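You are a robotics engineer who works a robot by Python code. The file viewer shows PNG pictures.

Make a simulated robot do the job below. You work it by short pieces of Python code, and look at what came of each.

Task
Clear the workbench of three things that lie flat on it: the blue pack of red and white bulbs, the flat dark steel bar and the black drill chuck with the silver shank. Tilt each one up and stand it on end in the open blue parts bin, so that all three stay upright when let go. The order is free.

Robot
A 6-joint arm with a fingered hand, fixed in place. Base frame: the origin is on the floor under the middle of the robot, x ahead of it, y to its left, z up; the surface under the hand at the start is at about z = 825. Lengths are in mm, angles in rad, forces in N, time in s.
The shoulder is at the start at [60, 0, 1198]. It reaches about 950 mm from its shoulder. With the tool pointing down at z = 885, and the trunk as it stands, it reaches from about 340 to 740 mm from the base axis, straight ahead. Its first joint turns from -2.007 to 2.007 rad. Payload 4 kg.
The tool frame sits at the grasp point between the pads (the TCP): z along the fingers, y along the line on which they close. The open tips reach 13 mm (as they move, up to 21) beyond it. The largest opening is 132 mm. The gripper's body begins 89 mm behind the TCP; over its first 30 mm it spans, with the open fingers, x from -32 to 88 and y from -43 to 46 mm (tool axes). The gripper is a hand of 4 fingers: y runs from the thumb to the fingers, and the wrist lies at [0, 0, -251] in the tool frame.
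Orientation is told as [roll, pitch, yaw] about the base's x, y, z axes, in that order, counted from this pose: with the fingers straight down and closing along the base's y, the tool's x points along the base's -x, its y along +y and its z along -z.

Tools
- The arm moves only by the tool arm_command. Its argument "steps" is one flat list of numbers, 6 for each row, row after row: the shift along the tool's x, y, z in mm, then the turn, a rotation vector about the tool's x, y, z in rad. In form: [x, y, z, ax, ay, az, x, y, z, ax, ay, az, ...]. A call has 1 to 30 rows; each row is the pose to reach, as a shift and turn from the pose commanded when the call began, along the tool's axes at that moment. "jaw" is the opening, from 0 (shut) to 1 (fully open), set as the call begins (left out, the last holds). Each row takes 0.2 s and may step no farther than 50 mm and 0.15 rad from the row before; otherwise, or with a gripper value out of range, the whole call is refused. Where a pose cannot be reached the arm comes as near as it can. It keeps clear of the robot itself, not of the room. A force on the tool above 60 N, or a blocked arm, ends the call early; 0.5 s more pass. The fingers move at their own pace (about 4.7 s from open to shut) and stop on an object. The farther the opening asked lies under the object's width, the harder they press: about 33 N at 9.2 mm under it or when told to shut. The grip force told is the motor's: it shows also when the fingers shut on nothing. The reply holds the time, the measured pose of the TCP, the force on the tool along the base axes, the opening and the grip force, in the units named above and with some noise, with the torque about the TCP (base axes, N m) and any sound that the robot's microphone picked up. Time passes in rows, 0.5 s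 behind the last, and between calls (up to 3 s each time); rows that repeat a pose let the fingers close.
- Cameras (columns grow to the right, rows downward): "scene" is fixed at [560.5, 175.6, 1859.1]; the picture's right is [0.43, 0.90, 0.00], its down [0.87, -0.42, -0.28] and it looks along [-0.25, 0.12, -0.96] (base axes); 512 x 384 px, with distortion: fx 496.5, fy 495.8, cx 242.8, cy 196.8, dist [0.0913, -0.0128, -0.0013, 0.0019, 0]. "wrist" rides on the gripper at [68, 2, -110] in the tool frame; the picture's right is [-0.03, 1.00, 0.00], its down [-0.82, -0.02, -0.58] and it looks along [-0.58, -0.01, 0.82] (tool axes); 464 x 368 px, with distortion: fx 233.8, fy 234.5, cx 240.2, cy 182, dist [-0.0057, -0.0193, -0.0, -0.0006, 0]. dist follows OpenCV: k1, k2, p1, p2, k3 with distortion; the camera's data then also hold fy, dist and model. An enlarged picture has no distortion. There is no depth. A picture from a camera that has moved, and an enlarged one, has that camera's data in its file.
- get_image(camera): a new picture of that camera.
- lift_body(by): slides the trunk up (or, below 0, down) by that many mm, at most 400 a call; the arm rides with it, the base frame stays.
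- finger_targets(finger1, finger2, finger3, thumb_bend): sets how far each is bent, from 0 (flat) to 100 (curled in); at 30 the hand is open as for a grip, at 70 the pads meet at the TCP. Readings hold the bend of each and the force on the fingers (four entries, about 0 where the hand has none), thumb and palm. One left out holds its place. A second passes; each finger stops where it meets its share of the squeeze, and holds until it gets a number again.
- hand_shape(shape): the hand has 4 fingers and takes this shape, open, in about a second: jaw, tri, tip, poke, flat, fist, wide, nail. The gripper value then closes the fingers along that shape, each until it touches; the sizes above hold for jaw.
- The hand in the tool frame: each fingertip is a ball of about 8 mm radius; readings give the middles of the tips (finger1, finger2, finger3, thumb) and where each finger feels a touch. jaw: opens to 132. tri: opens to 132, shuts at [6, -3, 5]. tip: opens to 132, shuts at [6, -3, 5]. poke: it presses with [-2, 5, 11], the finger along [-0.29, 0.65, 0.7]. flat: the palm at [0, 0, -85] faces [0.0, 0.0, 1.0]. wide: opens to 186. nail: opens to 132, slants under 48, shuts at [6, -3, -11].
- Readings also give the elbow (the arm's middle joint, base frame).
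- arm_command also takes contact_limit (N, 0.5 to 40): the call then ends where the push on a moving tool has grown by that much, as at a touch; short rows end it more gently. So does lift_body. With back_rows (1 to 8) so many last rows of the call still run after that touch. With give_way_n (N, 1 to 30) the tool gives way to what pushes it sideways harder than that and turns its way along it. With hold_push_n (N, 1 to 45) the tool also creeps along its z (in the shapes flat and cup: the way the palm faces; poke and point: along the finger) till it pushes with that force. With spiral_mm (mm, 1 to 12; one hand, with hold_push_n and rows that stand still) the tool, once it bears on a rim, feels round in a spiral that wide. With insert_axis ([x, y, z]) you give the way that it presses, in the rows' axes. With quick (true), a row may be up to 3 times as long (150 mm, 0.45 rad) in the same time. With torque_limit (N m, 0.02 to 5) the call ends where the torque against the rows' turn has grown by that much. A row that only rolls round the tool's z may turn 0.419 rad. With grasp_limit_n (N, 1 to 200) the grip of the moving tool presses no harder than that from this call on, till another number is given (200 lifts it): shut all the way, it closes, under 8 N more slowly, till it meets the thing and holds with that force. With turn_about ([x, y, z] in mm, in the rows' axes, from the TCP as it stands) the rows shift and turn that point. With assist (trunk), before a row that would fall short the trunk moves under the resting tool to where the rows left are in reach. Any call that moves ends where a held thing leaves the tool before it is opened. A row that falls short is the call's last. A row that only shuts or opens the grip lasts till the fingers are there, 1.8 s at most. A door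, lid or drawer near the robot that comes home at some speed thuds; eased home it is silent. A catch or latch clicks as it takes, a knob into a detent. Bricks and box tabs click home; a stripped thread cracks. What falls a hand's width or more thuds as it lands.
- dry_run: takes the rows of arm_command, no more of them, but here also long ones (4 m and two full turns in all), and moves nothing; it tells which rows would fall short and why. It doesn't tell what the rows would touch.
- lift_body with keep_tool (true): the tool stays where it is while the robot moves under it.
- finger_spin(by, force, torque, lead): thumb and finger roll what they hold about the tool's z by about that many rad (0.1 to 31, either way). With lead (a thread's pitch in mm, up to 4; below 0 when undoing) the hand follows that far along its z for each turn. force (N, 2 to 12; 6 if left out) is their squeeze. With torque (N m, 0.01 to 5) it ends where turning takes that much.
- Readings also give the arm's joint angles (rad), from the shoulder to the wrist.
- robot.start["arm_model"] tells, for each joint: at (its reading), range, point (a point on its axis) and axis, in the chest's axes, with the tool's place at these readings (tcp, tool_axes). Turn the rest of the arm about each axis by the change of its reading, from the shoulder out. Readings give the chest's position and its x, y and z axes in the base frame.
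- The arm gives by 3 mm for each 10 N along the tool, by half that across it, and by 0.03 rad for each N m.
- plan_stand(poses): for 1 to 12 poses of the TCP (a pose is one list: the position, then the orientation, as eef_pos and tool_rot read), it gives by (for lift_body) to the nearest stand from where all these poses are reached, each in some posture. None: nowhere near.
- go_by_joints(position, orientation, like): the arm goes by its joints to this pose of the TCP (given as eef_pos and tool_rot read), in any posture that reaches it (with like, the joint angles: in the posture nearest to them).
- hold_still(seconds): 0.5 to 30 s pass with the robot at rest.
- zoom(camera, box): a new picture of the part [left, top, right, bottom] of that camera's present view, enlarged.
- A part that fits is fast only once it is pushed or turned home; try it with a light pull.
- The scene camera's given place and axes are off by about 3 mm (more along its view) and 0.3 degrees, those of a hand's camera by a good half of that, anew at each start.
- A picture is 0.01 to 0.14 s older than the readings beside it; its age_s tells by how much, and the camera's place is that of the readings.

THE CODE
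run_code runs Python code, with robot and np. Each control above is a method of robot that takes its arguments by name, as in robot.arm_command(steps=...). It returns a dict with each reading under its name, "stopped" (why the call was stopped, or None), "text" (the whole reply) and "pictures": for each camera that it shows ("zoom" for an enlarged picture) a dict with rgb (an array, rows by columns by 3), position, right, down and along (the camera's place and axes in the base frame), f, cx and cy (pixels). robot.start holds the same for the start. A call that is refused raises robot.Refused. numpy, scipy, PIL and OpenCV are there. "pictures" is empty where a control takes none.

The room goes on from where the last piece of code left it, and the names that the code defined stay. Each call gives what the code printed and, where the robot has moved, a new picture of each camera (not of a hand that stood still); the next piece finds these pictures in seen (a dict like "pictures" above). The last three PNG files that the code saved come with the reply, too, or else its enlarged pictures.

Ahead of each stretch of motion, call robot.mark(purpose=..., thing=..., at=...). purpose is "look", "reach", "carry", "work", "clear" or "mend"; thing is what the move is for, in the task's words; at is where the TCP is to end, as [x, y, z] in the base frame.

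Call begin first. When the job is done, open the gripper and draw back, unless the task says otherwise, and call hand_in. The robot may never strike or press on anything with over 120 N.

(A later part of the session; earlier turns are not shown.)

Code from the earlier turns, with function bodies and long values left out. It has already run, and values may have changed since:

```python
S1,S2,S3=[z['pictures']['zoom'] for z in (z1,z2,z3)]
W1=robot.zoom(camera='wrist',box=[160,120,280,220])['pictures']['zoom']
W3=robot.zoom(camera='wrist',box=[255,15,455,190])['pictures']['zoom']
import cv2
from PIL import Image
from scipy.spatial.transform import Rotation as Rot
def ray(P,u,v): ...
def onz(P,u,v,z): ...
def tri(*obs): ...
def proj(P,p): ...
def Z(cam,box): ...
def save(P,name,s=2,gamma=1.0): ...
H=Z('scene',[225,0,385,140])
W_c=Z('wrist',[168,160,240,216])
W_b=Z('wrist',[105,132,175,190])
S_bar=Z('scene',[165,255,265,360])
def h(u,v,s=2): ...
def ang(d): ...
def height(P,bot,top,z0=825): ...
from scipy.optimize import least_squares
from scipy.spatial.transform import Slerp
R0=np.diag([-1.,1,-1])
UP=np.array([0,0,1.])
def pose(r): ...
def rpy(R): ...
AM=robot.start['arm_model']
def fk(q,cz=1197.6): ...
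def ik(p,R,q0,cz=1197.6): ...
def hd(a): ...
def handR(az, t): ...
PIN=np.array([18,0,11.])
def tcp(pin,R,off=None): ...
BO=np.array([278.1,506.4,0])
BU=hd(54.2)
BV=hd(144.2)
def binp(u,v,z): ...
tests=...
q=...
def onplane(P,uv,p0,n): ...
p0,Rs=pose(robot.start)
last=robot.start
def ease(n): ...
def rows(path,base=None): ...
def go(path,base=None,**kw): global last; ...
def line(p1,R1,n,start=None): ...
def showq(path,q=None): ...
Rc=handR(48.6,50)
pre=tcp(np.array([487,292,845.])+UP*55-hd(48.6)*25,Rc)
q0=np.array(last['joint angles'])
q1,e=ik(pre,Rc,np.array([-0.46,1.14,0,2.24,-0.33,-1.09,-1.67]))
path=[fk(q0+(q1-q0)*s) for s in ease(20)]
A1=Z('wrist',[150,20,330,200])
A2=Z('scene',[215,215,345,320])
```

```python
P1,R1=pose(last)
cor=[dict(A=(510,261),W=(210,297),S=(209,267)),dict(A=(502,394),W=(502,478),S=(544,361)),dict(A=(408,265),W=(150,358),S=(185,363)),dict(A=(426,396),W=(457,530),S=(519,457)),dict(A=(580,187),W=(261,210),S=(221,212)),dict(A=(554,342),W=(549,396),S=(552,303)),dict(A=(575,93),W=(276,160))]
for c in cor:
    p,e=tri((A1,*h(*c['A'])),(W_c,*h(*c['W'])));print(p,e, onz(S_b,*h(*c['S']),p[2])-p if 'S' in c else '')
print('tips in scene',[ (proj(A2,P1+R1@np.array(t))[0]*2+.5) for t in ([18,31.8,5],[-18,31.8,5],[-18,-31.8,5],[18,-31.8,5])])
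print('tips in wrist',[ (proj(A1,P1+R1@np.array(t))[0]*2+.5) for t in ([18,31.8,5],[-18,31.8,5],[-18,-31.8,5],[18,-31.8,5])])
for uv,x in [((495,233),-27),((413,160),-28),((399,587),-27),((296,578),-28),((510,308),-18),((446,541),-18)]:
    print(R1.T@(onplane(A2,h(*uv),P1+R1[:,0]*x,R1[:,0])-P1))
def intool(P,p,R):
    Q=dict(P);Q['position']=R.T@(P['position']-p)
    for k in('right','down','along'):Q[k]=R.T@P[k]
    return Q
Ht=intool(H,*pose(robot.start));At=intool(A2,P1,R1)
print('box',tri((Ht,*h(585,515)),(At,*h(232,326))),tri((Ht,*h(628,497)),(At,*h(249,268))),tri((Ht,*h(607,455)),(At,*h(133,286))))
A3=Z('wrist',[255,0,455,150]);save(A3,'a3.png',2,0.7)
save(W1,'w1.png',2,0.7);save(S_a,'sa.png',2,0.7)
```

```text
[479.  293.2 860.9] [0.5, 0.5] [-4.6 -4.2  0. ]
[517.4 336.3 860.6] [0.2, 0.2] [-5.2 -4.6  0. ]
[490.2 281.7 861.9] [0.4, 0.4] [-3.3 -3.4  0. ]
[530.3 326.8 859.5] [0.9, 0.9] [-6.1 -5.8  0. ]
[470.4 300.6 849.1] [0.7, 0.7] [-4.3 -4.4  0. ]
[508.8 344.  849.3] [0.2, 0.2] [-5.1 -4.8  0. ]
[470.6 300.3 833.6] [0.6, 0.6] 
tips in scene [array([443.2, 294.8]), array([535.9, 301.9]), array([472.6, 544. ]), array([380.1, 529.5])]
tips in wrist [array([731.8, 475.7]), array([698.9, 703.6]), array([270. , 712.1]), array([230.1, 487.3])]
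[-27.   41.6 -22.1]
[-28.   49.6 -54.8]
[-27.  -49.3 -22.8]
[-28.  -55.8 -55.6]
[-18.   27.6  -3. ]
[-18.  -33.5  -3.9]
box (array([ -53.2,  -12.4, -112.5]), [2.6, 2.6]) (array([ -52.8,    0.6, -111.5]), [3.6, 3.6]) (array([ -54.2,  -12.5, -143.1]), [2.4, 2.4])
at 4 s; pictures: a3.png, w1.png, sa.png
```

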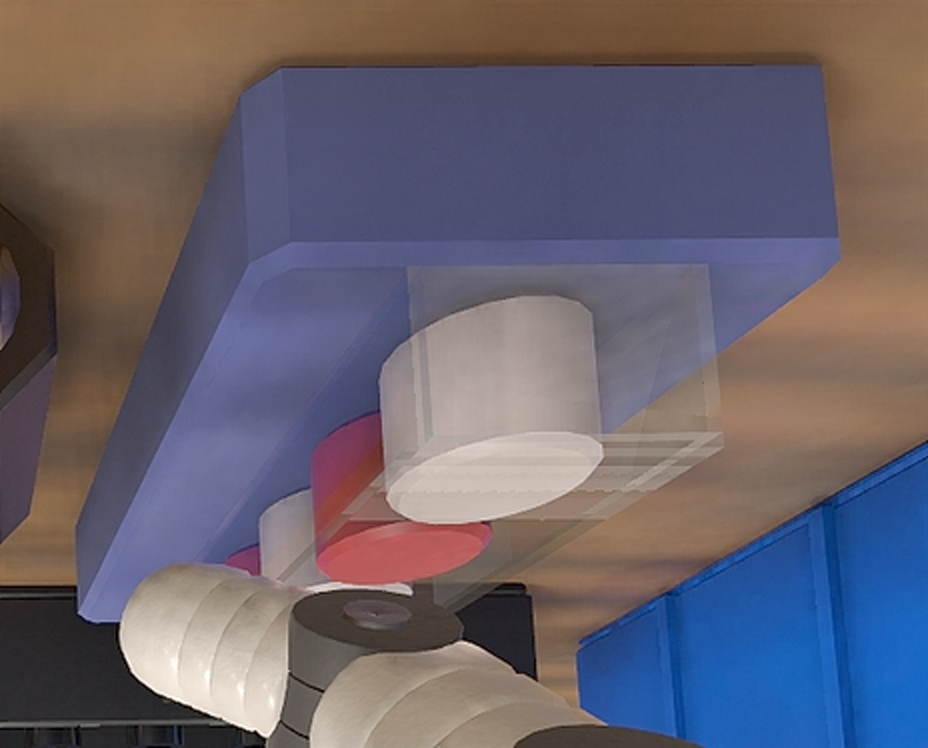

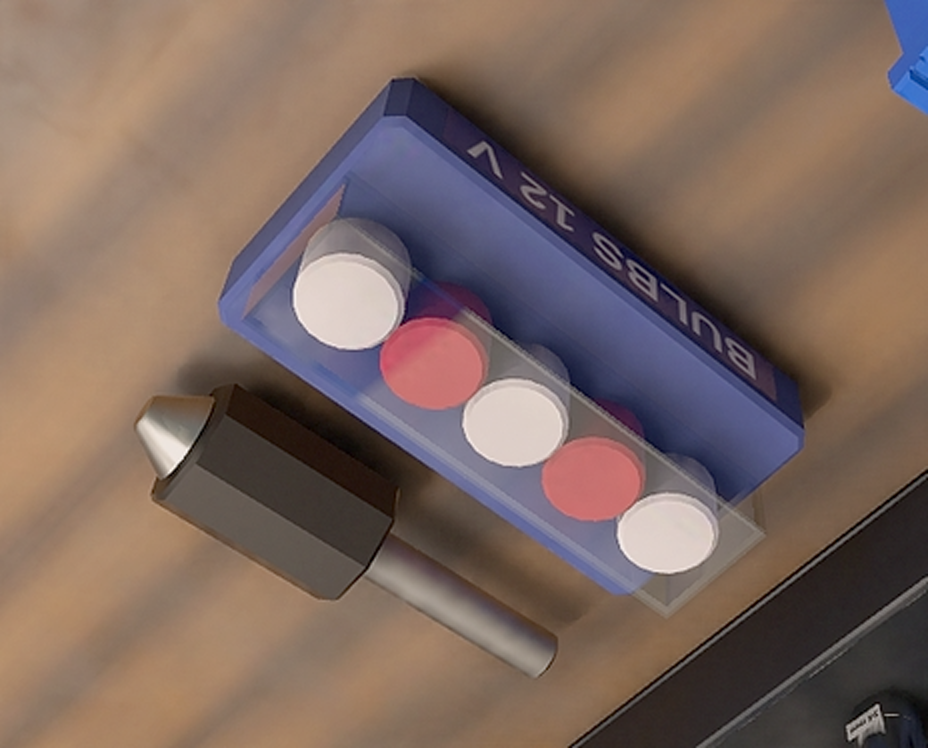

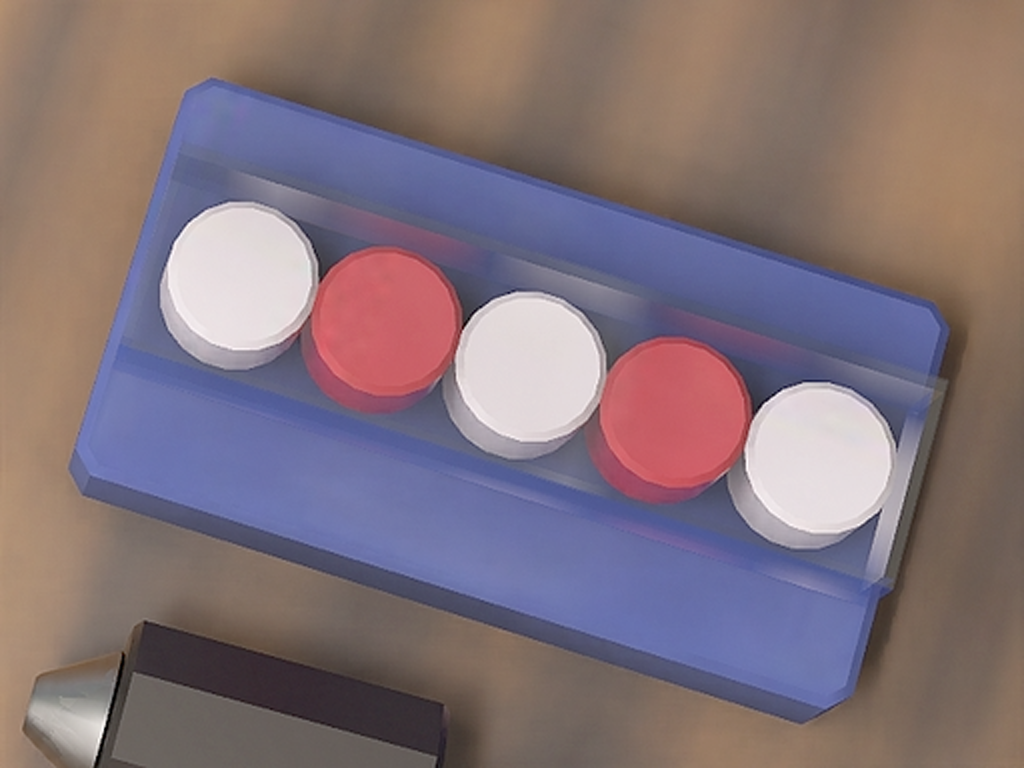

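```python
Ps,Rs=pose(robot.start)
def corr(P,x,R=None):
    Q=dict(P);dp=x[:3];dr=x[3:6]
    if R is not None: dp=R@dp;dr=R@dr
    M=Rot.from_rotvec(dr).as_matrix();Q['position']=P['position']+dp
    for k in('right','down','along'):Q[k]=M@P[k]
    return Q
views=dict(A1=(A1,R1),A3=(A3,R1),Wc=(W_c,Rs),W1=(W1,Rs),Wb=(W_b,Rs),W3=(W3,Rs),Sb=(S_b,None),Sa=(S_a,None),Sbar=(S_bar,None),S3=(S3,None),A2=(A2,None),H=(H,None))
pts={}
for i,c in enumerate(cor):
    if i==3: c={k:v for k,v in c.items() if k!='W'}
    pts['c%d'%i]=({{'A':'A1','W':'Wc','S':'Sb'}[k]:v for k,v in c.items()},False)
pts.update(pNRb=(dict(A3=(281,69),W1=(233,262),Sa=(69,468)),True),pNRt=(dict(A3=(291,242),W1=(219,301),Sa=(76,449)),False),
pNLb=(dict(A3=(821,65),W1=(392,79)),True),pNLt=(dict(A3=(837,238),W1=(383,114),Sa=(185,92)),False),
pRNb=(dict(A3=(241,95),Sa=(83,494)),True),pRNt=(dict(A3=(247,266),Sa=(90,475)),False),
pRFb=(dict(A3=(77,526),Sa=(805,723)),True),pRFt=(dict(A3=(79,611),Sa=(815,701)),False),
pLNt=(dict(W1=(406,115),Sa=(212,78)),False),pLFt=(dict(W1=(803,428),Sa=(934,301)),False),
b0=(dict(Wb=(402,203),Sbar=(549,61)),False),b1=(dict(Wb=(440,203),Sbar=(569,53)),False),b2=(dict(Wb=(620,329),Sbar=(675,92)),False),b3=(dict(Wb=(628,358),Sbar=(682,109)),False),
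binb=(dict(W3=(99,401),S3=(174,594)),True))
sil=[('A1',[18,-31.8,5],[(261,465),(250,430),(228,409),(253,500),(237,520)]),('A1',[18,31.8,5],[(639,455),(647,422),(670,398),(648,488),(668,508)]),
('A1',[-18,-31.8,5],[(299,700),(290,672),(268,651),(293,727)]),('A1',[-18,31.8,5],[(619,692),(627,663),(650,643),(627,720)]),
('A2',[-18,31.8,5],[(510,336),(488,328),(530,326),(538,306)]),('A2',[18,31.8,5],[(410,328),(390,319),(432,319),(441,298)]),('A2',[-18,-31.8,5],[(474,545),(468,524),(448,513)]),('A2',[18,-31.8,5],[(378,530),(370,509),(350,501)]),
('H',[-18,-74,5],[(258,721),(280,705)]),('H',[18,-74,5],[(205,613),(226,598)]),('H',[-18,74,5],[(718,519),(692,500),(746,495)])]
def ba(x,out=False):
    V={k:(corr(P,x[:6],R) if R is not None else corr(P,x[6:12])) for k,(P,R) in views.items()}
    r=list(x[:3]/2)+list(x[3:6]/.003)+list(x[6:9]/3.5)+list(x[9:12]/.005)+[(x[12]-825)/1.,(x[13]-8.2)/.5];res={}
    for n,(ob,tb) in pts.items():
        p,e=tri(*[(V[k],*h(*uv)) for k,uv in ob.items()]);res[n]=p
        if out: print(n,p,e)
        for k,uv in ob.items():
            o,d=ray(V[k],*h(*uv));r+=list(np.cross(d,p-o)/.5)
        if tb: r.append((p[2]-x[12])/.7)
    for k,c,L in sil:
        c=(Ps+Rs@np.array(c)) if k=='H' else P1+R1@np.array(c)
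        for uv in L:
            o,d=ray(V[k],*h(*uv));r.append((np.linalg.norm(np.cross(d,c-o))-x[13])/(.8 if k=='H' else .4))
    return (res,V) if out else np.array(r)
s=least_squares(ba,np.r_[np.zeros(12),825,8.2],x_scale=[1,1,1,.002,.002,.002]*2+[1,1]);X=s.x
print(X.round(4).tolist(),np.sqrt(np.mean(s.fun**2)))
PT,V=ba(X,True)
```

```text
[-3.3665, 3.902, 0.412, 0.0027, 0.0034, -0.0009, -2.4158, -0.4098, -1.2083, 0.0082, -0.0054, -0.0032, 826.0156, 8.1681] 0.5198985356935006
c0 [478.3 297.1 863. ] [0.1, 0.4, 0.4]
c1 [516.1 339.8 862.7] [0.1, 0.6, 0.5]
c2 [490.1 286.  863.4] [0.2, 0.2, 0.3]
c3 [527.8 328.3 862.8] [0.0, 0.0]
c4 [469.8 304.5 851.1] [0.2, 0.3, 0.3]
c5 [507.6 347.3 851.4] [0.2, 0.6, 0.5]
c6 [470.1 304.3 835.6] [0.0, 0.0]
pNRb [435.4 307.4 826.4] [0.3, 0.3, 0.2]
pNRt [435.2 307.7 849.7] [0.4, 0.4, 0.4]
pNLb [382.9 356.8 826.1] [0.0, 0.0]
pNLt [383.  357.1 849.6] [0.4, 0.6, 0.6]
pRNb [440.9 307.8 826. ] [0.0, 0.0]
pRNt [441.1 307.4 850.6] [0.0, 0.0]
pRFb [538.9 411.  825. ] [0.1, 0.1]
pRFt [537.  408.6 850.1] [0.4, 0.4]
pLNt [383.2 362.8 848.6] [0.1, 0.1]
pLFt [480.7 465.8 847.7] [0.1, 0.1]
b0 [408.9 206.6 841.2] [0.2, 0.2]
b1 [409.2 212.4 841.1] [0.3, 0.3]
b2 [431.9 234.4 840.6] [0.1, 0.1]
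b3 [437.  234.2 840.5] [0.0, 0.0]
binb [335.2 472.9 827.1] [0.2, 0.2]
at 4 s; pictures: none, as the robot has not moved
```

```python
PIN=np.array([18,0,5.]);TZ=825.5
def CS(P): return corr(P,X[6:12])
def CW(P,r=None): return corr(P,X[:6],pose(last if r is None else r)[1])
for uv,x in [((495,233),-26.5),((413,160),-27.5),((399,587),-26.5),((296,578),-27.5),((245,190),-18),((175,440),-18)]:
    print(R1.T@(onplane(V['A2'],h(*uv),P1+R1[:,0]*x,R1[:,0])-P1))
for uv,x in [((283,680),-26.5),((330,612),-27.5),((738,481),-26.5),((724,441),-27.5)]:
    print(Rs.T@(onplane(V['H'],h(*uv),Ps+Rs[:,0]*x,Rs[:,0])-Ps))
Ht=intool(V['H'],Ps,Rs);At=intool(V['A2'],P1,R1)
print('box',tri((Ht,*h(585,515)),(At,*h(232,326))),tri((Ht,*h(628,497)),(At,*h(249,268))))
S=V['S3']
print('bin h',height(S,h(174,594),h(227,485),TZ),tri((S,140,54),(V['W3'],229,50)),tri((S,115,243),(V['W3'],66,251)))
rim=np.array([onz(S,*h(*p),944.5) for p in [(284,122),(238,481),(768,568),(800,206)]]);print(rim)
BO=(rim[0]+rim[1])/2;BO[2]=0;BA=(ang(rim[2]-rim[1])+ang(rim[3]-rim[0]))/2;BU=hd(BA);BV=hd(BA+90);print(BO,BA)
def tobin(p): p=np.array(p)-BO;return np.stack([p@BU,p@BV,p@UP],-1)
print(tobin(rim),tobin([onz(S,*h(*p),828.5) for p in [(270,268),(330,279),(789,351),(772,560)]]))
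print('blister',tri((V['A3'],*h(722,433)),(V['Sa'],*h(186,130))),tri((V['W1'],*h(765,533)),(V['Sa'],*h(947,382))),tri((V['W1'],*h(668,617)),(V['Sa'],*h(891,581))))
```

```text
[-26.5  45.6 -11.7]
[-27.5  53.6 -44.9]
[-26.5 -46.  -12.7]
[-27.5 -52.6 -46.1]
[-18.   31.7 -85.5]
[-18.  -30.7 -85.3]
[-26.5 -70.7 -17.4]
[-27.5 -59.4 -51.2]
[-26.5  71.6 -14. ]
[-27.5  58.6 -48.3]
box (array([ -52.7,   -6.9, -105. ]), [0.3, 0.3]) (array([ -52.3,    6.3, -103.9]), [1.2, 1.2])
bin h (array([334.8, 473.2, 825.5]), array([334.5, 473. , 942.7])) (array([219.7, 557.7, 935.9]), [0.0, 0.0]) (array([335.5, 473. , 943.3]), [0.5, 0.5])
[[227.8 552.8 944.5]
 [335.3 476.3 944.5]
 [437.2 618.3 944.5]
 [331.2 695.7 944.5]]
[281.6 514.6   0. ] 54.2229751583295
[[ -0.4  66.  944.5]
 [  0.4 -66.  944.5]
 [175.1 -65.6 944.5]
 [176.   65.6 944.5]] [[ 16.1  66.6 828.5]
 [ 39.1  66.1 828.5]
 [213.   67.2 828.5]
 [213.  -16.9 828.5]]
blister (array([395.3, 349. , 875. ]), [0.8, 0.8]) (array([497. , 453.3, 874.5]), [0.3, 0.3]) (array([524.5, 426.1, 876.7]), [0.6, 0.6])
at 4 s; pictures: none, as the robot has not moved
```

```python
def hand_sph(gp,gu):
    S=[]
    for x,g in((18,gp),(-18,gu)):
        t=g/2+8
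        J=np.array([[t,5],[np.interp(t,[20,31.8,52,74],[37,45.8,60,71]),np.interp(t,[20,31.8,74],[-9,-12.2,-15.7])],[np.interp(t,[20,31.8,74],[51,53,59]),np.interp(t,[31.8,74],[-45.5,-49.7])],[30,-86]])
        for sg in(1,-1):
            for i,(r0,r1) in enumerate([(8.2,9.2),(9.5,10.5),(11,12)]):
                for s in np.linspace(0,1,8):
                    y,z=J[i]*(1-s)+J[i+1]*s;S.append([x,sg*y,z,r0+(r1-r0)*s])
    for x in(-20,0,20):
        for y in(-31,-10,10,31):
            for z in(-100,-120):S.append([x,y,z,16])
    for z in(-110,-130):S.append([-47,0,z,10])
    for y in(-15,0,15):
        for z in(-97,-112):
            for x in (50,65,80):S.append([x,y,z,9])
    S+=[[0,0,-160,40],[0,0,-200,50],[0,0,-251,65]]
    return np.array(S)
def boxd(p,lo,hi):
    d=np.maximum(np.array(lo)-p,p-np.array(hi));return np.linalg.norm(np.maximum(d,0),axis=1)+np.minimum(d.max(1),0)
def frame(o,az): 
    M=np.stack([hd(az),hd(az+90),UP],1);return lambda p:(p-np.array(o))@M
PKO=np.array([409.1,332.3,TZ]);PKA=46.5
CHA=48.4;CHF=np.array([484.2,291.55,TZ])
BRO=np.array([420.55,223.4,TZ]);BRA=-45.3
OB=dict(rear=(tobin,[-4,-72,TZ],[0,72,945]),left=(tobin,[-4,66,TZ],[190,73,945]),right=(tobin,[-4,-73,TZ],[190,-66,945]),front=(tobin,[213,-70,TZ],[217,70,878]),
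 table=(frame([0,0,0],45),[420,-900,700],[1200,900,TZ]),pack=(frame(PKO,PKA),[0,-40,0],[150,40,26.5]),blister=(frame(PKO,PKA),[2,-20,0],[148,20,52]),
 chuck=(frame(CHF,CHA),[-2,-19,11],[59,19,27]),chuck2=(frame(CHF,CHA),[-2,-10,0],[59,10,38]),nose=(frame(CHF,CHA),[-17,-9,10],[128,9,28]),bar=(frame(BRO,BRA),[0,-20,0],[179,20,17]),
 case=(frame([470,552,TZ],44),[0,-330,0],[175,5,50]))
def clear(path,gp,gu,skip=(),extra=None):
    S=hand_sph(gp,gu) if extra is None else extra;m={}
    for i,(p,R) in enumerate(path):
        c=p+S[:,:3]@R.T
        for k,(f,lo,hi) in OB.items():
            if k in skip: continue
            d=(boxd(f(c),lo,hi)-S[:,3]).min()
            if d<m.get(k,(1e9,))[0]:m[k]=(round(float(d),1),i)
    print({k:v for k,v in m.items() if v[0]<40})
Rp=handR(PKA,50);pinP=PKO+hd(PKA)*13+UP*14
clear([(tcp(pinP,Rp),Rp)],90,90)
for u,v,az,g,gu in [(190,0,BA-180,85,85),(190,0,BA-180,85,60),(180,5,BA-165,85,85),(176,8,BA-155,85,85)]:
    R=handR(az,-40);print('pack',u,v,az,end=' ');clear([(tcp(binp(u,v,828.5+137),R),R)],g,gu,skip=('pack','blister'))
OB['packB']=(tobin,[152,-40,828],[205,40,979])
for u,v,az in [(34,32,BA-45),(36,30,BA-45),(40,32,BA-55),(45,32,BA-60)]:
    R=handR(az,-40);P=tcp(binp(u,v,828.5+120),R);print('chuck',u,v,az,end=' ');clear([(P,R)],45,45,skip=('pack','blister'))
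    showq([(P,R),(P+UP*130,R)],np.array([-0.92,1.23,0,1,.67,1.29,-.71]))
def bez(C,s):
    C=[np.array(c,float) for c in C]
    while len(C)>1: C=[a*(1-s)+b*s for a,b in zip(C[:-1],C[1:])]
    return C[0]
def curve(C,R1,n,start=None):
    p0,Ra=pose(last) if start is None else start;C=[p0]+list(C)
    tt=np.linspace(0,1,300);pp=np.array([bez(C,t) for t in tt]);L=np.r_[0,np.cumsum(np.linalg.norm(np.diff(pp,axis=0),axis=1))]
    sl=Slerp([0,1],Rot.from_matrix([Ra,R1]))
    return [(bez(C,np.interp(s*L[-1],L,tt)),sl(min(s,1)).as_matrix()) for s in ease(n)]
G=tcp(pinP,Rp)
path=curve([G+UP*70-hd(PKA)*15,G+UP*55-hd(PKA)*20,G],Rp,12)
clear(path[:7],60,60);clear(path[5:],90,90)
print(robot.dry_run(steps=rows(path))['text'])
```

```text
{'table': (5.8, 0), 'pack': (4.8, 0), 'blister': (24.8, 0), 'chuck': (4.2, 0), 'chuck2': (9.6, 0), 'nose': (5.5, 0), 'bar': (36.9, 0)}
pack 190 0 -125.77702484167051 {'left': (3.2, 0), 'right': (3.2, 0)}
pack 190 0 -125.77702484167051 {'left': (9.7, 0), 'right': (9.7, 0)}
pack 180 5 -110.77702484167051 {'left': (8.6, 0), 'right': (1.5, 0)}
pack 176 8 -100.77702484167051 {'left': (14.3, 0), 'right': (1.8, 0)}
chuck 34 32 9.222975158329497 {'rear': (4.7, 0), 'left': (4.7, 0), 'right': (15.4, 0), 'packB': (21.7, 0)}
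[292.3 563.6 940.8] [-0.98, 1.56, 0.0, 0.22, 0.51, 1.81, -0.73] 13.1
[ 292.3  563.6 1070.8] [-0.98, 1.38, 0.0, 0.22, 0.55, 1.97, -0.63] 13.6
chuck 36 30 9.222975158329497 {'rear': (6.7, 0), 'left': (6.7, 0), 'right': (14.0, 0), 'packB': (20.3, 0)}
[295.1 564.1 940.8] [-0.98, 1.56, 0.0, 0.22, 0.51, 1.81, -0.74] 14.6
[ 295.1  564.1 1070.8] [-0.98, 1.38, 0.0, 0.22, 0.55, 1.97, -0.64] 15.1
chuck 40 32 -0.777024841670503 {'rear': (6.8, 0), 'left': (8.7, 0), 'right': (15.6, 0), 'packB': (23.3, 0)}
[296.  565.5 940.8] [-0.96, 1.51, 0.0, 0.36, 0.56, 1.7, -0.65] 0.0
[ 296.   565.5 1070.8] [-0.96, 1.32, 0.0, 0.35, 0.59, 1.86, -0.54] 0.0
chuck 45 32 -5.777024841670503 {'rear': (9.4, 0), 'left': (10.9, 0), 'right': (16.3, 0), 'packB': (20.3, 0)}
[298.8 568.1 940.8] [-0.94, 1.42, 0.0, 0.56, 0.59, 1.56, -0.65] 0.0
[ 298.8  568.1 1070.8] [-0.94, 1.23, 0.0, 0.55, 0.6, 1.72, -0.55] 0.0
{'pack': (29.0, 6), 'blister': (8.7, 6), 'chuck': (37.9, 6), 'chuck2': (35.2, 6), 'nose': (38.5, 6)}
{'table': (5.8, 6), 'pack': (4.8, 6), 'blister': (19.1, 0), 'chuck': (4.2, 6), 'chuck2': (9.6, 6), 'nose': (5.5, 6), 'bar': (36.9, 6)}
rows 12 max step 15.1 mm 0.004 rad
every row is in reach
fingertips at the last pose, as now bent (base frame): [[396.0, 362.0, 839.0], [411.0, 380.0, 867.0], [457.0, 336.0, 867.0], [442.0, 319.0, 839.0]]
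at 4 s; pictures: scene, wrist
```

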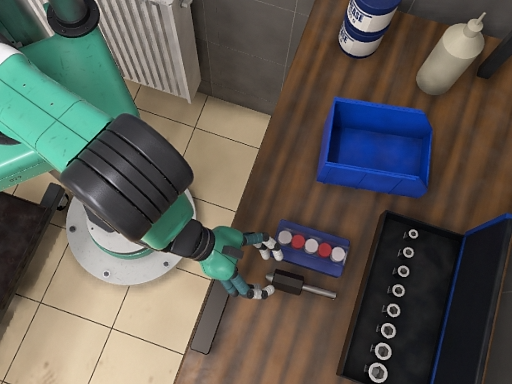

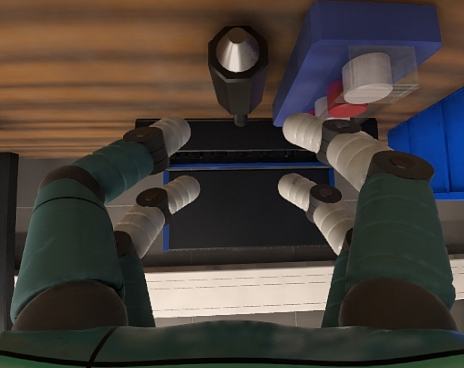

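```python
path=curve([G+UP*70-hd(PKA)*15,G+UP*55-hd(PKA)*20,G],Rp,14)
robot.mark(purpose='reach',thing='blue pack of bulbs',at=[float(x) for x in G])
go(path,jaw=90/132)
print(G,rpy(Rp).round(3).tolist())
B2=Z('scene',[225,195,355,300]);save(B2,'b2.png',2,0.7)
```

```text
rows 14 max step 12.9 mm 0.003 rad
time_s: 8.4
eef_pos: [423.4, 346.4, 856.5]
tool_rot: [-0.01, -0.87, 0.821]
wrist_force: [0.7, -0.2, 0.4]
wrist_torque: [-0.02, 0.02, 0.02]
finger_gap: 86.2
grasp_force: 0.0
shape: jaw
bend: [43.0, 43.0, 43.0, 44.0]
finger forces: [0.0, 0.0, 0.0, 0.1, 0.0, 0.0]
fingertips: [[17.7, 51.2, 4.0], [-17.9, 52.0, 5.1], [-18.0, -52.4, 5.1], [18.3, -53.1, 5.0]]
joint angles: [-0.733, 1.173, 0.0, 2.304, -0.059, -1.204, -1.606]
elbow: [338.8, 249.3, 1313.1]
joints allow a turn about the tool's z of: [4.538, -1.396]
trunk travel left (down, up): [-905.0, 85.0]
chest position: [0.6, 0.3, 1197.6]
chest axes: [[1.0, 0.0, 0.0], [0.0, 1.0, 0.0], [0.0, 0.0, 1.0]]
[423.4 347.3 856.5] [0.0, -0.873, 0.812]
at 8 s; pictures: scene, wrist, b2.png
```

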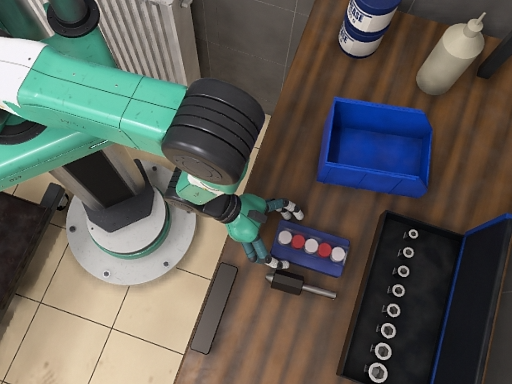

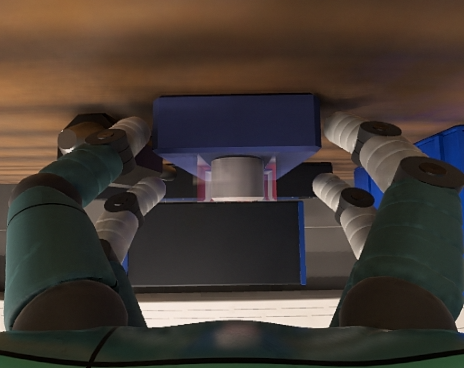

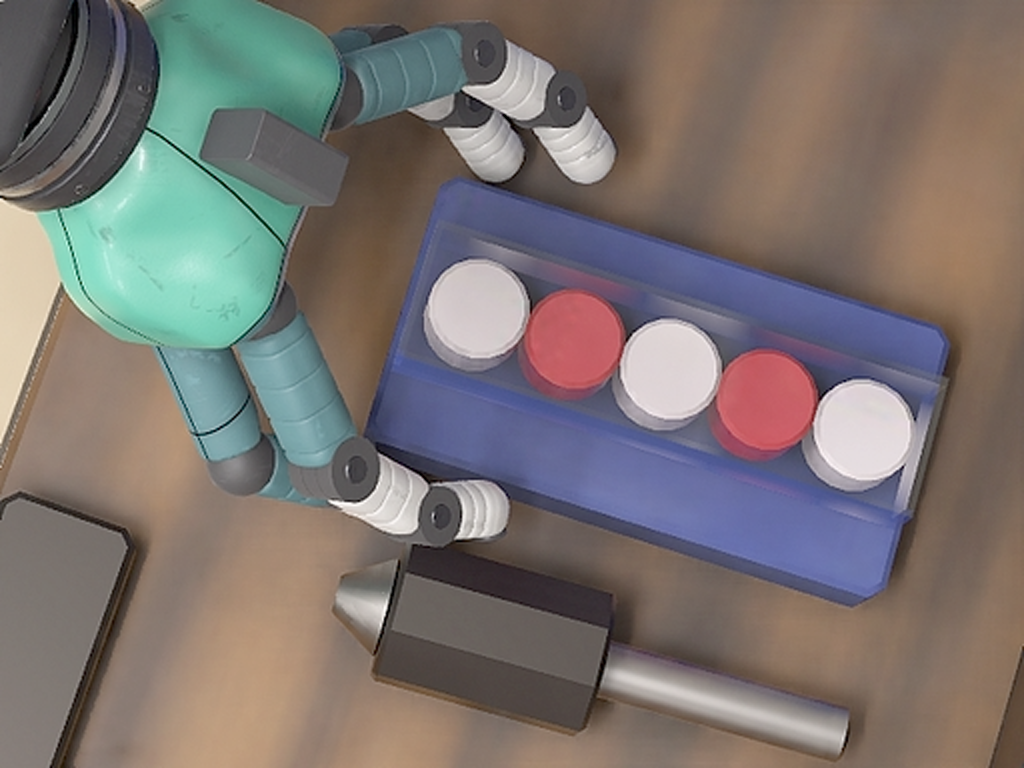

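```python
def still(n=1,**kw):
    global last
    last=robot.arm_command(steps=[0.]*6*n,**kw);print(last['text']);return last
BOX=[140,70,340,230]
ref0=Z('wrist',BOX);r_ref0=last
still(2,jaw=0.18,grasp_limit_n=20)
ref1=Z('wrist',BOX);r_ref1=last;save(ref1,'ref1.png',2,0.6)
B3=Z('scene',[225,195,355,300]);save(B3,'b3.png',2,0.7)
```

```text
time_s: 10.2
eef_pos: [423.6, 346.4, 856.1]
tool_rot: [-0.011, -0.868, 0.821]
wrist_force: [0.3, -0.3, -0.3]
mean force: [-0.03, -0.1, 0.06]
wrist_torque: [-0.03, 0.01, 0.01]
finger_gap: 57.6
grasp_force: 19.7
shape: jaw
bend: [50.0, 61.0, 61.0, 49.0]
finger forces: [16.4, 14.4, 14.9, 0.1, 15.8, 0.0]
fingertips: [[18.9, 42.3, 4.6], [-17.9, 22.6, 4.8], [-17.9, -24.2, 3.9], [18.3, -43.8, 5.1]]
touch: [[18.0, 36.6, 4.7], [-17.7, 18.1, 3.9], [-18.0, -18.4, 3.0], [18.3, -38.2, 4.8]]
joint angles: [-0.733, 1.173, 0.0, 2.302, -0.059, -1.201, -1.606]
elbow: [338.8, 249.3, 1313.1]
joints allow a turn about the tool's z of: [4.538, -1.396]
trunk travel left (down, up): [-905.0, 85.0]
chest position: [0.6, 0.3, 1197.6]
chest axes: [[1.0, 0.0, 0.0], [0.0, 1.0, 0.0], [0.0, 0.0, 1.0]]
at 10 s; pictures: scene, wrist, ref1.png, b3.png
```

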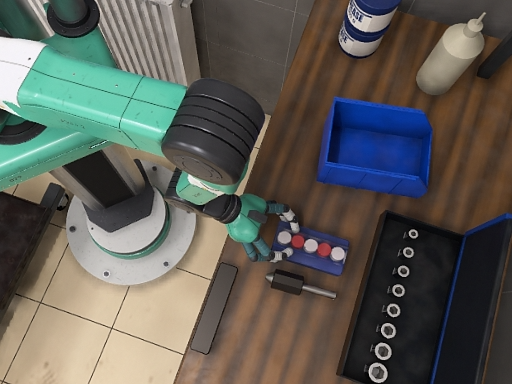

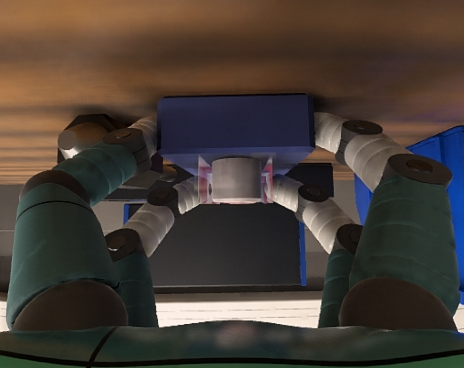

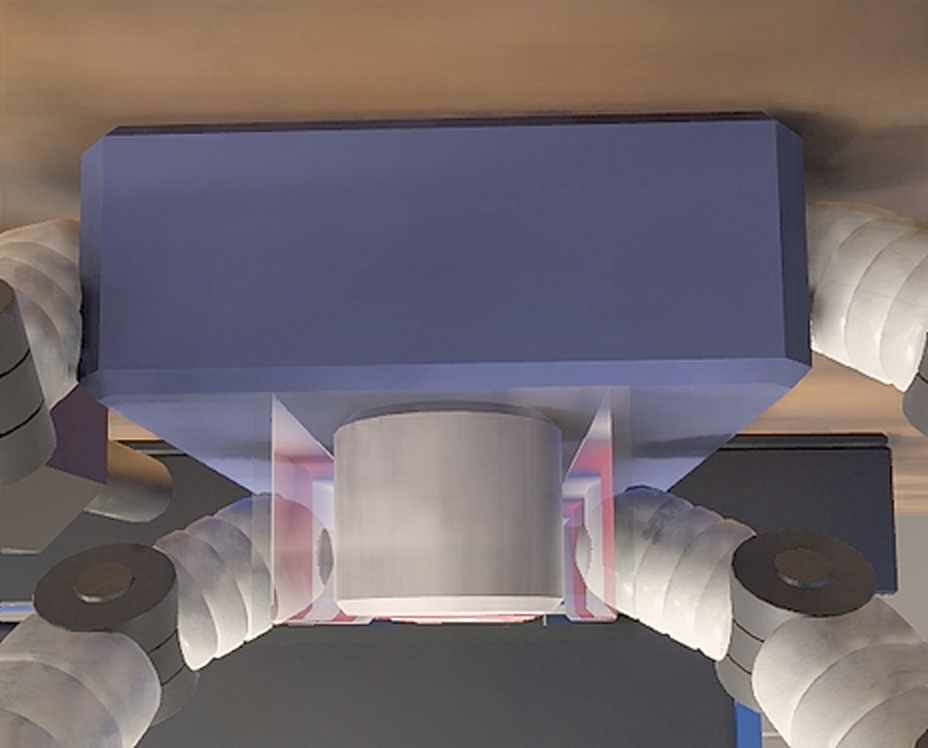

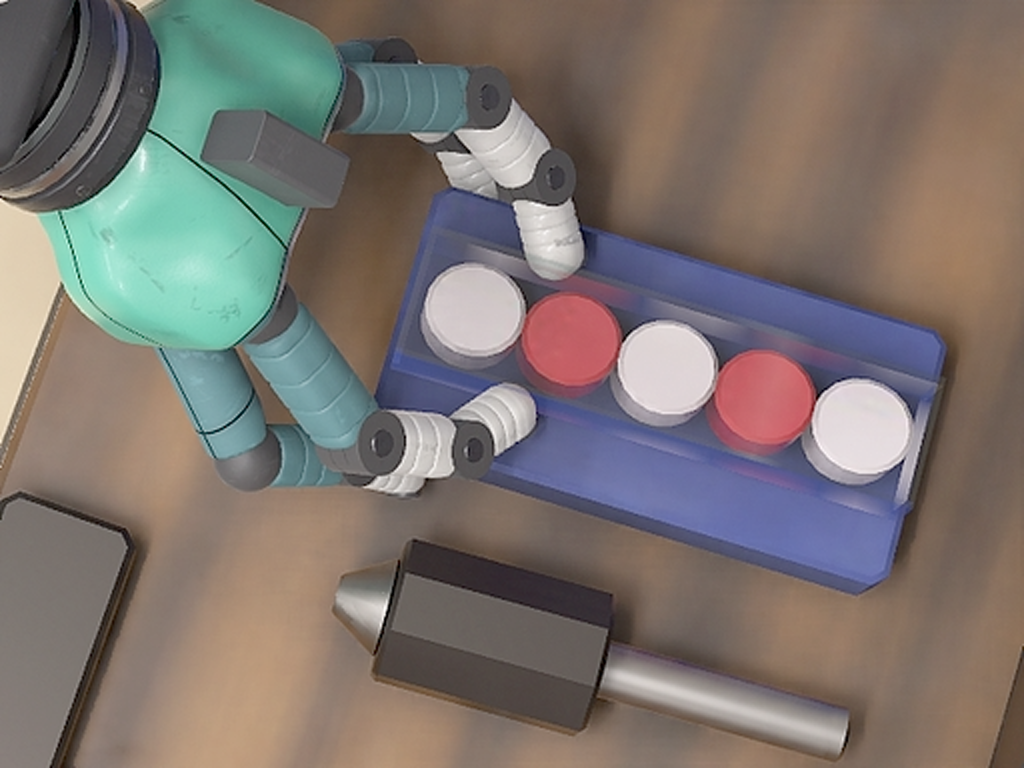

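```python
def ease(n,r=0.25):
    s=np.arange(1,n+1)/n
    tt=np.linspace(0,1,1001);v=np.clip(np.minimum(tt,1-tt)/r,0,1);v=.5-.5*np.cos(np.pi*v);c=np.cumsum(v);c=(c-c[0])/(c[-1]-c[0])
    return np.interp(s,tt,c)
def wpath(C,R1,n,qguess,delay=0,r=0.2,start=None,q0=None,early=0):
    # TCP along a Bezier curve, wrist joints evenly from here to there
    p0,Ra=pose(last) if start is None else start;cz=last['chest position'][2]
    q0,_=ik(p0,Ra,np.array(last['joint angles']) if q0 is None else q0,cz);q1,e=ik(C[-1],R1,np.array(qguess),cz);print('end q',np.round(q1,2).tolist(),round(e,1))
    C=[p0]+list(C);tt=np.linspace(0,1,300);pp=np.array([bez(C,t) for t in tt]);L=np.r_[0,np.cumsum(np.linalg.norm(np.diff(pp,axis=0),axis=1))]
    sr=np.r_[np.zeros(delay),ease(n-delay-early,r),np.ones(early)];out=[];q=q0.copy()
    for s,w in zip(ease(n,0.2),sr):
        p=bez(C,np.interp(s*L[-1],L,tt));q[4:]=q0[4:]+(q1[4:]-q0[4:])*w
        def f(x):
            qq=q.copy();qq[[0,1,3]]=x;return fk(qq,cz)[0]-p
        q[[0,1,3]]=least_squares(f,q[[0,1,3]]).x;out.append(fk(q,cz))
    return out
Pg,Rg=pose(last)
Mo=np.stack([hd(PKA),hd(PKA+90),UP],1)
Rto=Rg.T@Mo;pto=Rg.T@(PKO-Pg)   # pack frame in the tool
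def boxpts(lo,hi,n=(7,3,2)): return np.array([[x,y,z] for x in np.linspace(lo[0],hi[0],n[0]) for y in np.linspace(lo[1],hi[1],n[1]) for z in np.linspace(lo[2],hi[2],n[2])])
def held(pts): return np.c_[pto+pts@Rto.T,np.zeros(len(pts))]
PKP=np.r_[boxpts([0,-40,0],[150,40,26.5],(16,9,2)),boxpts([2,-20,26],[148,20,52],(16,3,2))]
def stand(foot,az,footobj,lean=0):
    n=hd(az);M=np.stack([-UP,np.cross(n,-UP),n],1)
    M=Rot.from_rotvec(np.cross(UP,n)*np.radians(lean)).as_matrix()@M
    R=M@Rto.T;return np.array(foot)-R@(pto+Rto@np.array(footobj)),R
Po,Ro=stand(binp(188,0,970),BA-180,[150,0,13])
path=wpath([Pg+UP*130,Po+UP*40-BU*130-BV*90,Po],Ro,30,[-1.1,.9,0,1.2,-.3,.35,1.6],delay=3,r=0.15)
showq(path)
clear(path,72,32,skip=('pack','blister','packB'));clear(path[2:],0,0,skip=('pack','blister','packB'),extra=held(PKP))
print(robot.dry_run(steps=rows(path))['text'])
Pl,Rl=stand(binp(188,0,828.5),BA-180,[150,0,13]);showq(line(Pl,Rl,6,start=(Po,Ro)),np.array([-1.1,.9,0,1.2,-.3,.35,1.6]))
```

```text
end q [-1.16, 0.8, 0.0, 1.42, -0.53, 0.27, 2.24] 0.0
[423.6 346.4 856.5] [-0.73, 1.17, 0.0, 2.3, -0.06, -1.2, -1.61] 0.0
[423.6 346.4 859.4] [-0.73, 1.16, 0.0, 2.31, -0.06, -1.2, -1.61] 0.0
[423.5 346.7 866.4] [-0.73, 1.15, 0.0, 2.32, -0.06, -1.2, -1.61] 0.0
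[423.2 347.8 878.1] [-0.74, 1.12, 0.0, 2.34, -0.06, -1.2, -1.6] 0.0
[422.4 350.3 893.7] [-0.74, 1.07, 0.0, 2.36, -0.07, -1.18, -1.55] 0.0
[421.2 354.7 911.3] [-0.74, 1.02, 0.0, 2.38, -0.08, -1.13, -1.43] 0.0
[419.5 360.6 928.8] [-0.74, 0.96, 0.0, 2.38, -0.1, -1.07, -1.27] 0.0
[417.6 367.8 945.9] [-0.75, 0.9, 0.0, 2.39, -0.12, -1.01, -1.1] 0.0
[415.4 376.2 962.3] [-0.76, 0.85, 0.0, 2.38, -0.14, -0.95, -0.94] 0.0
[413.  385.7 978.1] [-0.77, 0.8, 0.0, 2.37, -0.16, -0.88, -0.77] 0.0
[410.5 396.1 993.3] [-0.78, 0.75, 0.0, 2.35, -0.18, -0.82, -0.6] 0.0
[ 407.9  407.4 1007.8] [-0.8, 0.71, 0.0, 2.33, -0.2, -0.75, -0.43] 0.0
[ 405.2  419.6 1021.6] [-0.82, 0.68, 0.0, 2.31, -0.22, -0.69, -0.27] 0.0
[ 402.5  432.7 1034.6] [-0.84, 0.65, 0.0, 2.27, -0.24, -0.63, -0.1] 0.0
[ 399.8  446.5 1046.7] [-0.86, 0.62, 0.0, 2.24, -0.26, -0.56, 0.07] 0.0
[ 397.1  461.  1058. ] [-0.88, 0.6, 0.0, 2.2, -0.28, -0.5, 0.24] 0.0
[ 394.5  476.3 1068.3] [-0.9, 0.59, 0.0, 2.15, -0.3, -0.43, 0.4] 0.0
[ 392.   492.2 1077.6] [-0.93, 0.58, 0.0, 2.1, -0.32, -0.37, 0.57] 0.0
[ 389.6  508.7 1085.7] [-0.95, 0.58, 0.0, 2.04, -0.34, -0.31, 0.74] 0.0
[ 387.5  525.8 1092.6] [-0.98, 0.59, 0.0, 1.98, -0.37, -0.24, 0.91] 0.0
[ 385.5  543.5 1098.2] [-1.0, 0.6, 0.0, 1.92, -0.39, -0.18, 1.07] 0.0
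[ 383.8  561.5 1102.4] [-1.03, 0.62, 0.0, 1.85, -0.41, -0.11, 1.24] 0.0
[ 382.4  579.8 1105.1] [-1.06, 0.64, 0.0, 1.78, -0.43, -0.05, 1.41] 0.0
[ 381.3  598.4 1106.2] [-1.08, 0.67, 0.0, 1.7, -0.45, 0.02, 1.58] 0.0
[ 380.7  616.5 1105.7] [-1.1, 0.71, 0.0, 1.62, -0.47, 0.08, 1.74] 0.0
[ 380.4  632.1 1104. ] [-1.13, 0.74, 0.0, 1.55, -0.49, 0.14, 1.91] 0.0
[ 380.4  643.6 1102. ] [-1.14, 0.77, 0.0, 1.48, -0.51, 0.2, 2.07] 0.0
[ 380.5  650.2 1100.5] [-1.15, 0.79, 0.0, 1.44, -0.52, 0.25, 2.18] 0.0
[ 380.5  652.9 1099.9] [-1.16, 0.8, 0.0, 1.42, -0.53, 0.27, 2.23] 0.0
[ 380.5  653.3 1099.8] [-1.16, 0.8, 0.0, 1.42, -0.53, 0.27, 2.24] 0.0
{'table': (5.6, 0), 'chuck': (10.7, 1), 'chuck2': (17.7, 0), 'nose': (10.4, 0), 'bar': (37.4, 0)}
{'left': (36.1, 27), 'right': (20.6, 18), 'table': (10.1, 0), 'chuck': (21.9, 0), 'chuck2': (30.9, 0), 'nose': (29.6, 0)}
rows 30 max step 18.6 mm 0.149 rad
every row is in reach
fingertips at the last pose, as now bent (base frame): [[425.0, 642.0, 1109.0], [393.0, 630.0, 1087.0], [355.0, 657.0, 1087.0], [356.0, 691.0, 1109.0]]
[ 380.5  653.3 1090.5] [-1.16, 0.81, 0.0, 1.42, -0.57, 0.25, 2.28] 0.0
[ 380.5  653.3 1060.4] [-1.16, 0.86, 0.0, 1.44, -0.73, 0.2, 2.45] 0.0
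[ 380.5  653.3 1028.9] [-1.16, 0.91, 0.0, 1.45, -0.99, 0.16, 2.71] 0.0
[380.5 653.3 997.5] [-1.16, 0.96, 0.0, 1.45, -1.34, 0.14, 3.06] 0.0
[380.5 653.3 967.4] [-1.16, 1.02, 0.0, 1.45, -1.69, 0.14, 3.43] 0.0
[380.5 653.3 958.3] [-1.16, 1.04, 0.0, 1.44, -1.79, 0.14, 3.53] 0.0
at 10 s; pictures: scene, wrist
```

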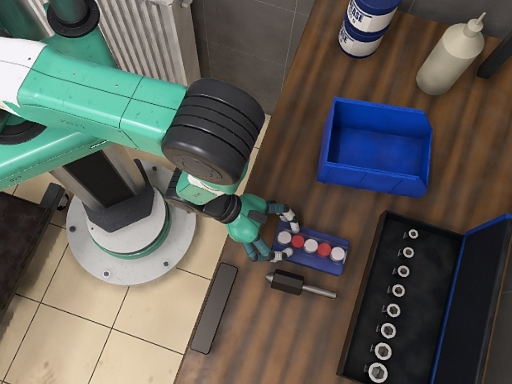

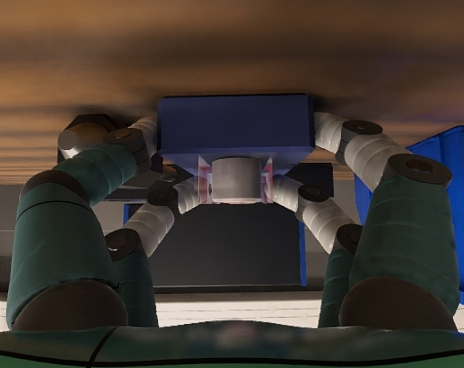

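```python
path=wpath([Pg+UP*130,Po+UP*40-BU*130-BV*90,Po],Ro,30,[-1.1,.9,0,1.2,-.3,.35,1.6],delay=2,r=0.15)
clear(path,72,32,skip=('pack','blister','packB'));clear(path[2:],0,0,skip=('pack','blister','packB'),extra=held(PKP))
robot.mark(purpose='carry',thing='blue pack of bulbs',at=[float(x) for x in Pl])
go(path,grasp_limit_n=13)
print(Po,rpy(Ro).round(3).tolist())
C1=Z('wrist',BOX);save(C1,'c1.png',2,0.6)
C2=Z('scene',[355,85,505,215]);save(C2,'c2.png',2,0.7)
```

```text
end q [-1.16, 0.8, 0.0, 1.42, -0.53, 0.27, 2.24] 0.0
{'table': (5.6, 0), 'chuck': (10.7, 1), 'chuck2': (17.7, 0), 'nose': (10.4, 0), 'bar': (37.4, 0)}
{'left': (36.1, 27), 'right': (19.3, 18), 'table': (9.9, 0), 'chuck': (21.8, 0), 'chuck2': (30.7, 0), 'nose': (26.5, 2)}
rows 30 max step 18.6 mm 0.146 rad
time_s: 16.6
eef_pos: [381.2, 652.0, 1102.4]
tool_rot: [0.003, 0.71, -2.185]
wrist_force: [0.3, 0.1, -1.2]
wrist_torque: [-0.02, 0.02, 0.01]
finger_gap: 57.8
grasp_force: 13.3
shape: jaw
bend: [50.0, 61.0, 60.0, 49.0]
finger forces: [11.1, 8.3, 9.1, 0.0, 10.2, 0.0]
fingertips: [[18.9, 42.3, 4.6], [-18.5, 24.1, 3.7], [-18.3, -24.7, 3.0], [18.3, -43.8, 5.1]]
touch: [[18.6, 36.4, 4.9], [-18.2, 17.3, 4.3], [-17.7, -18.9, 4.0], [17.9, -38.3, 5.8]]
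joint angles: [-1.159, 0.796, 0.0, 1.422, -0.536, 0.26, 2.244]
elbow: [181.0, 279.8, 1441.9]
joints allow a turn about the tool's z of: [0.698, -5.236]
trunk travel left (down, up): [-905.0, 85.0]
chest position: [0.7, 0.4, 1197.6]
chest axes: [[1.0, 0.0, -0.0001], [0.0, 1.0, -0.0001], [0.0001, 0.0001, 1.0]]
[ 380.5  653.3 1099.8] [0.001, 0.703, -2.187]
at 17 s; pictures: scene, wrist, c1.png, c2.png
```

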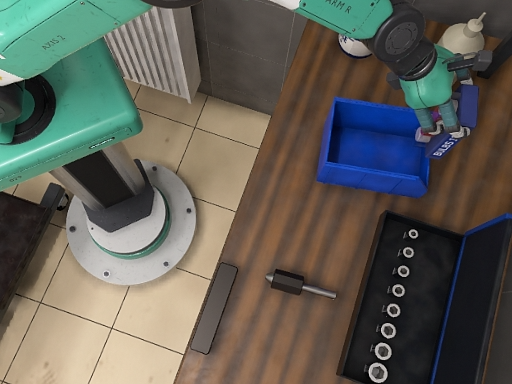

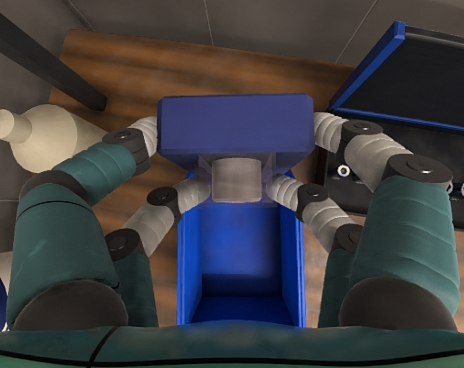

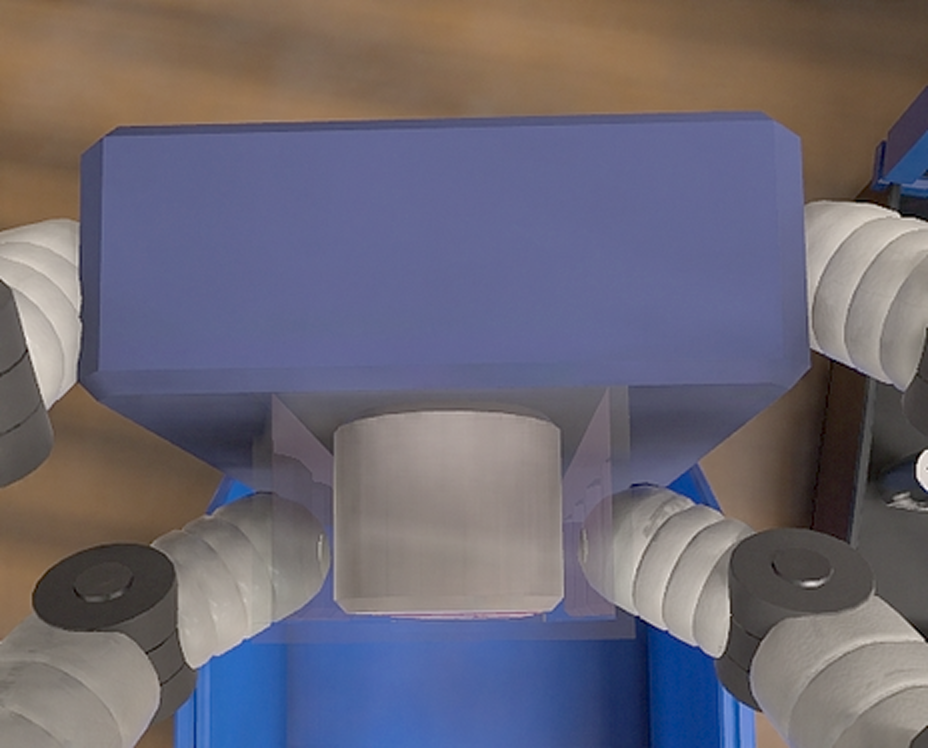

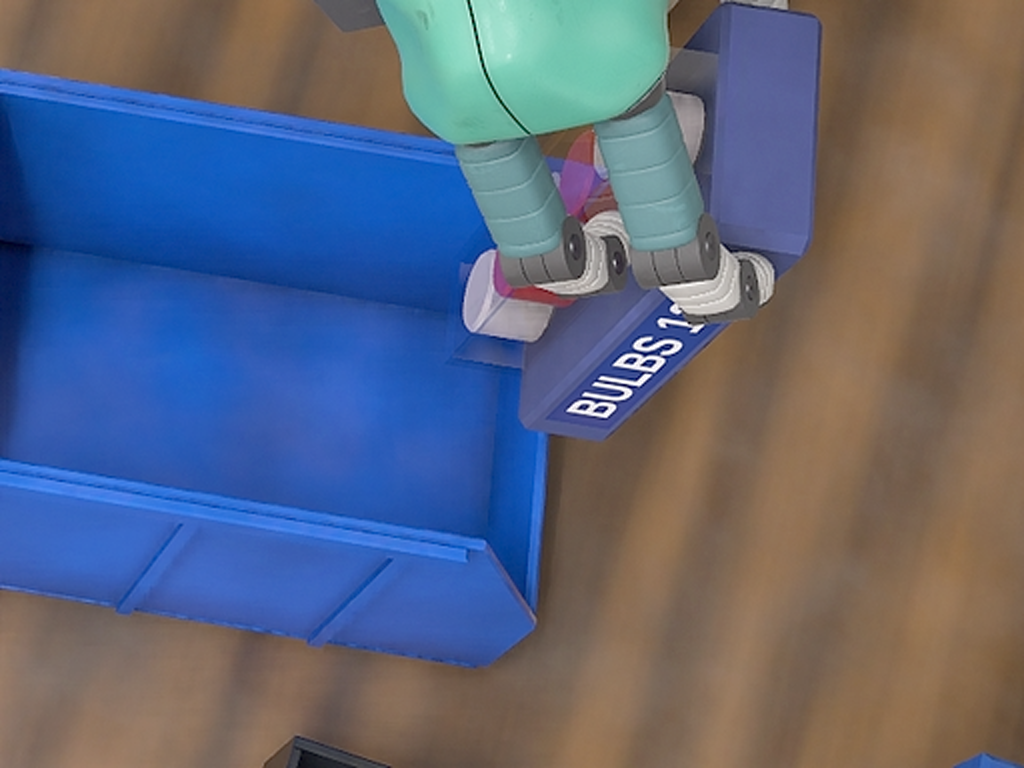

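```python
def edges(lo,hi):
    c=np.array([[x,y,z] for x in(lo[0],hi[0]) for y in(lo[1],hi[1]) for z in(lo[2],hi[2])],float)
    return [(c[i],c[j]) for i in range(8) for j in range(i) if bin(i^j).count('1')==1]
def over(P,E,name,g=0.7):
    im=cv2.resize((255*(P['rgb']/255.)**g).astype(np.uint8),None,fx=2,fy=2,interpolation=cv2.INTER_CUBIC)
    for a,b in E:
        uv=proj(P,np.linspace(a,b,8))*2+.5
        cv2.polylines(im,[np.round(uv*8).astype(np.int32)],False,(255,255,0),1,cv2.LINE_AA,3)
    Image.fromarray(im).save(name)
def heldE(E):
    p,R=pose(last);return [(p+R@(pto+Rto@a),p+R@(pto+Rto@b)) for a,b in E]
binE=[(binp(*a),binp(*b)) for a,b in edges([0,-66,828.5],[213,66,944.5])]
over(CS(C2),binE+heldE(edges([0,-37.5,0],[150,37.5,26.5])),'o1.png')
C3=Z('wrist',[140,180,340,340]);over(CW(C3),binE,'o2.png',.6);r_C3=last
p,R=pose(last);print((R@Rto).round(3).tolist(),tobin(p+R@(pto+Rto@np.array([150,0,13]))))
```

```text
[[0.005, 0.812, -0.584], [0.005, -0.584, -0.812], [-1.0, 0.001, -0.007]] [188.3  -1.4 972.7]
at 17 s; pictures: o1.png, o2.png
```

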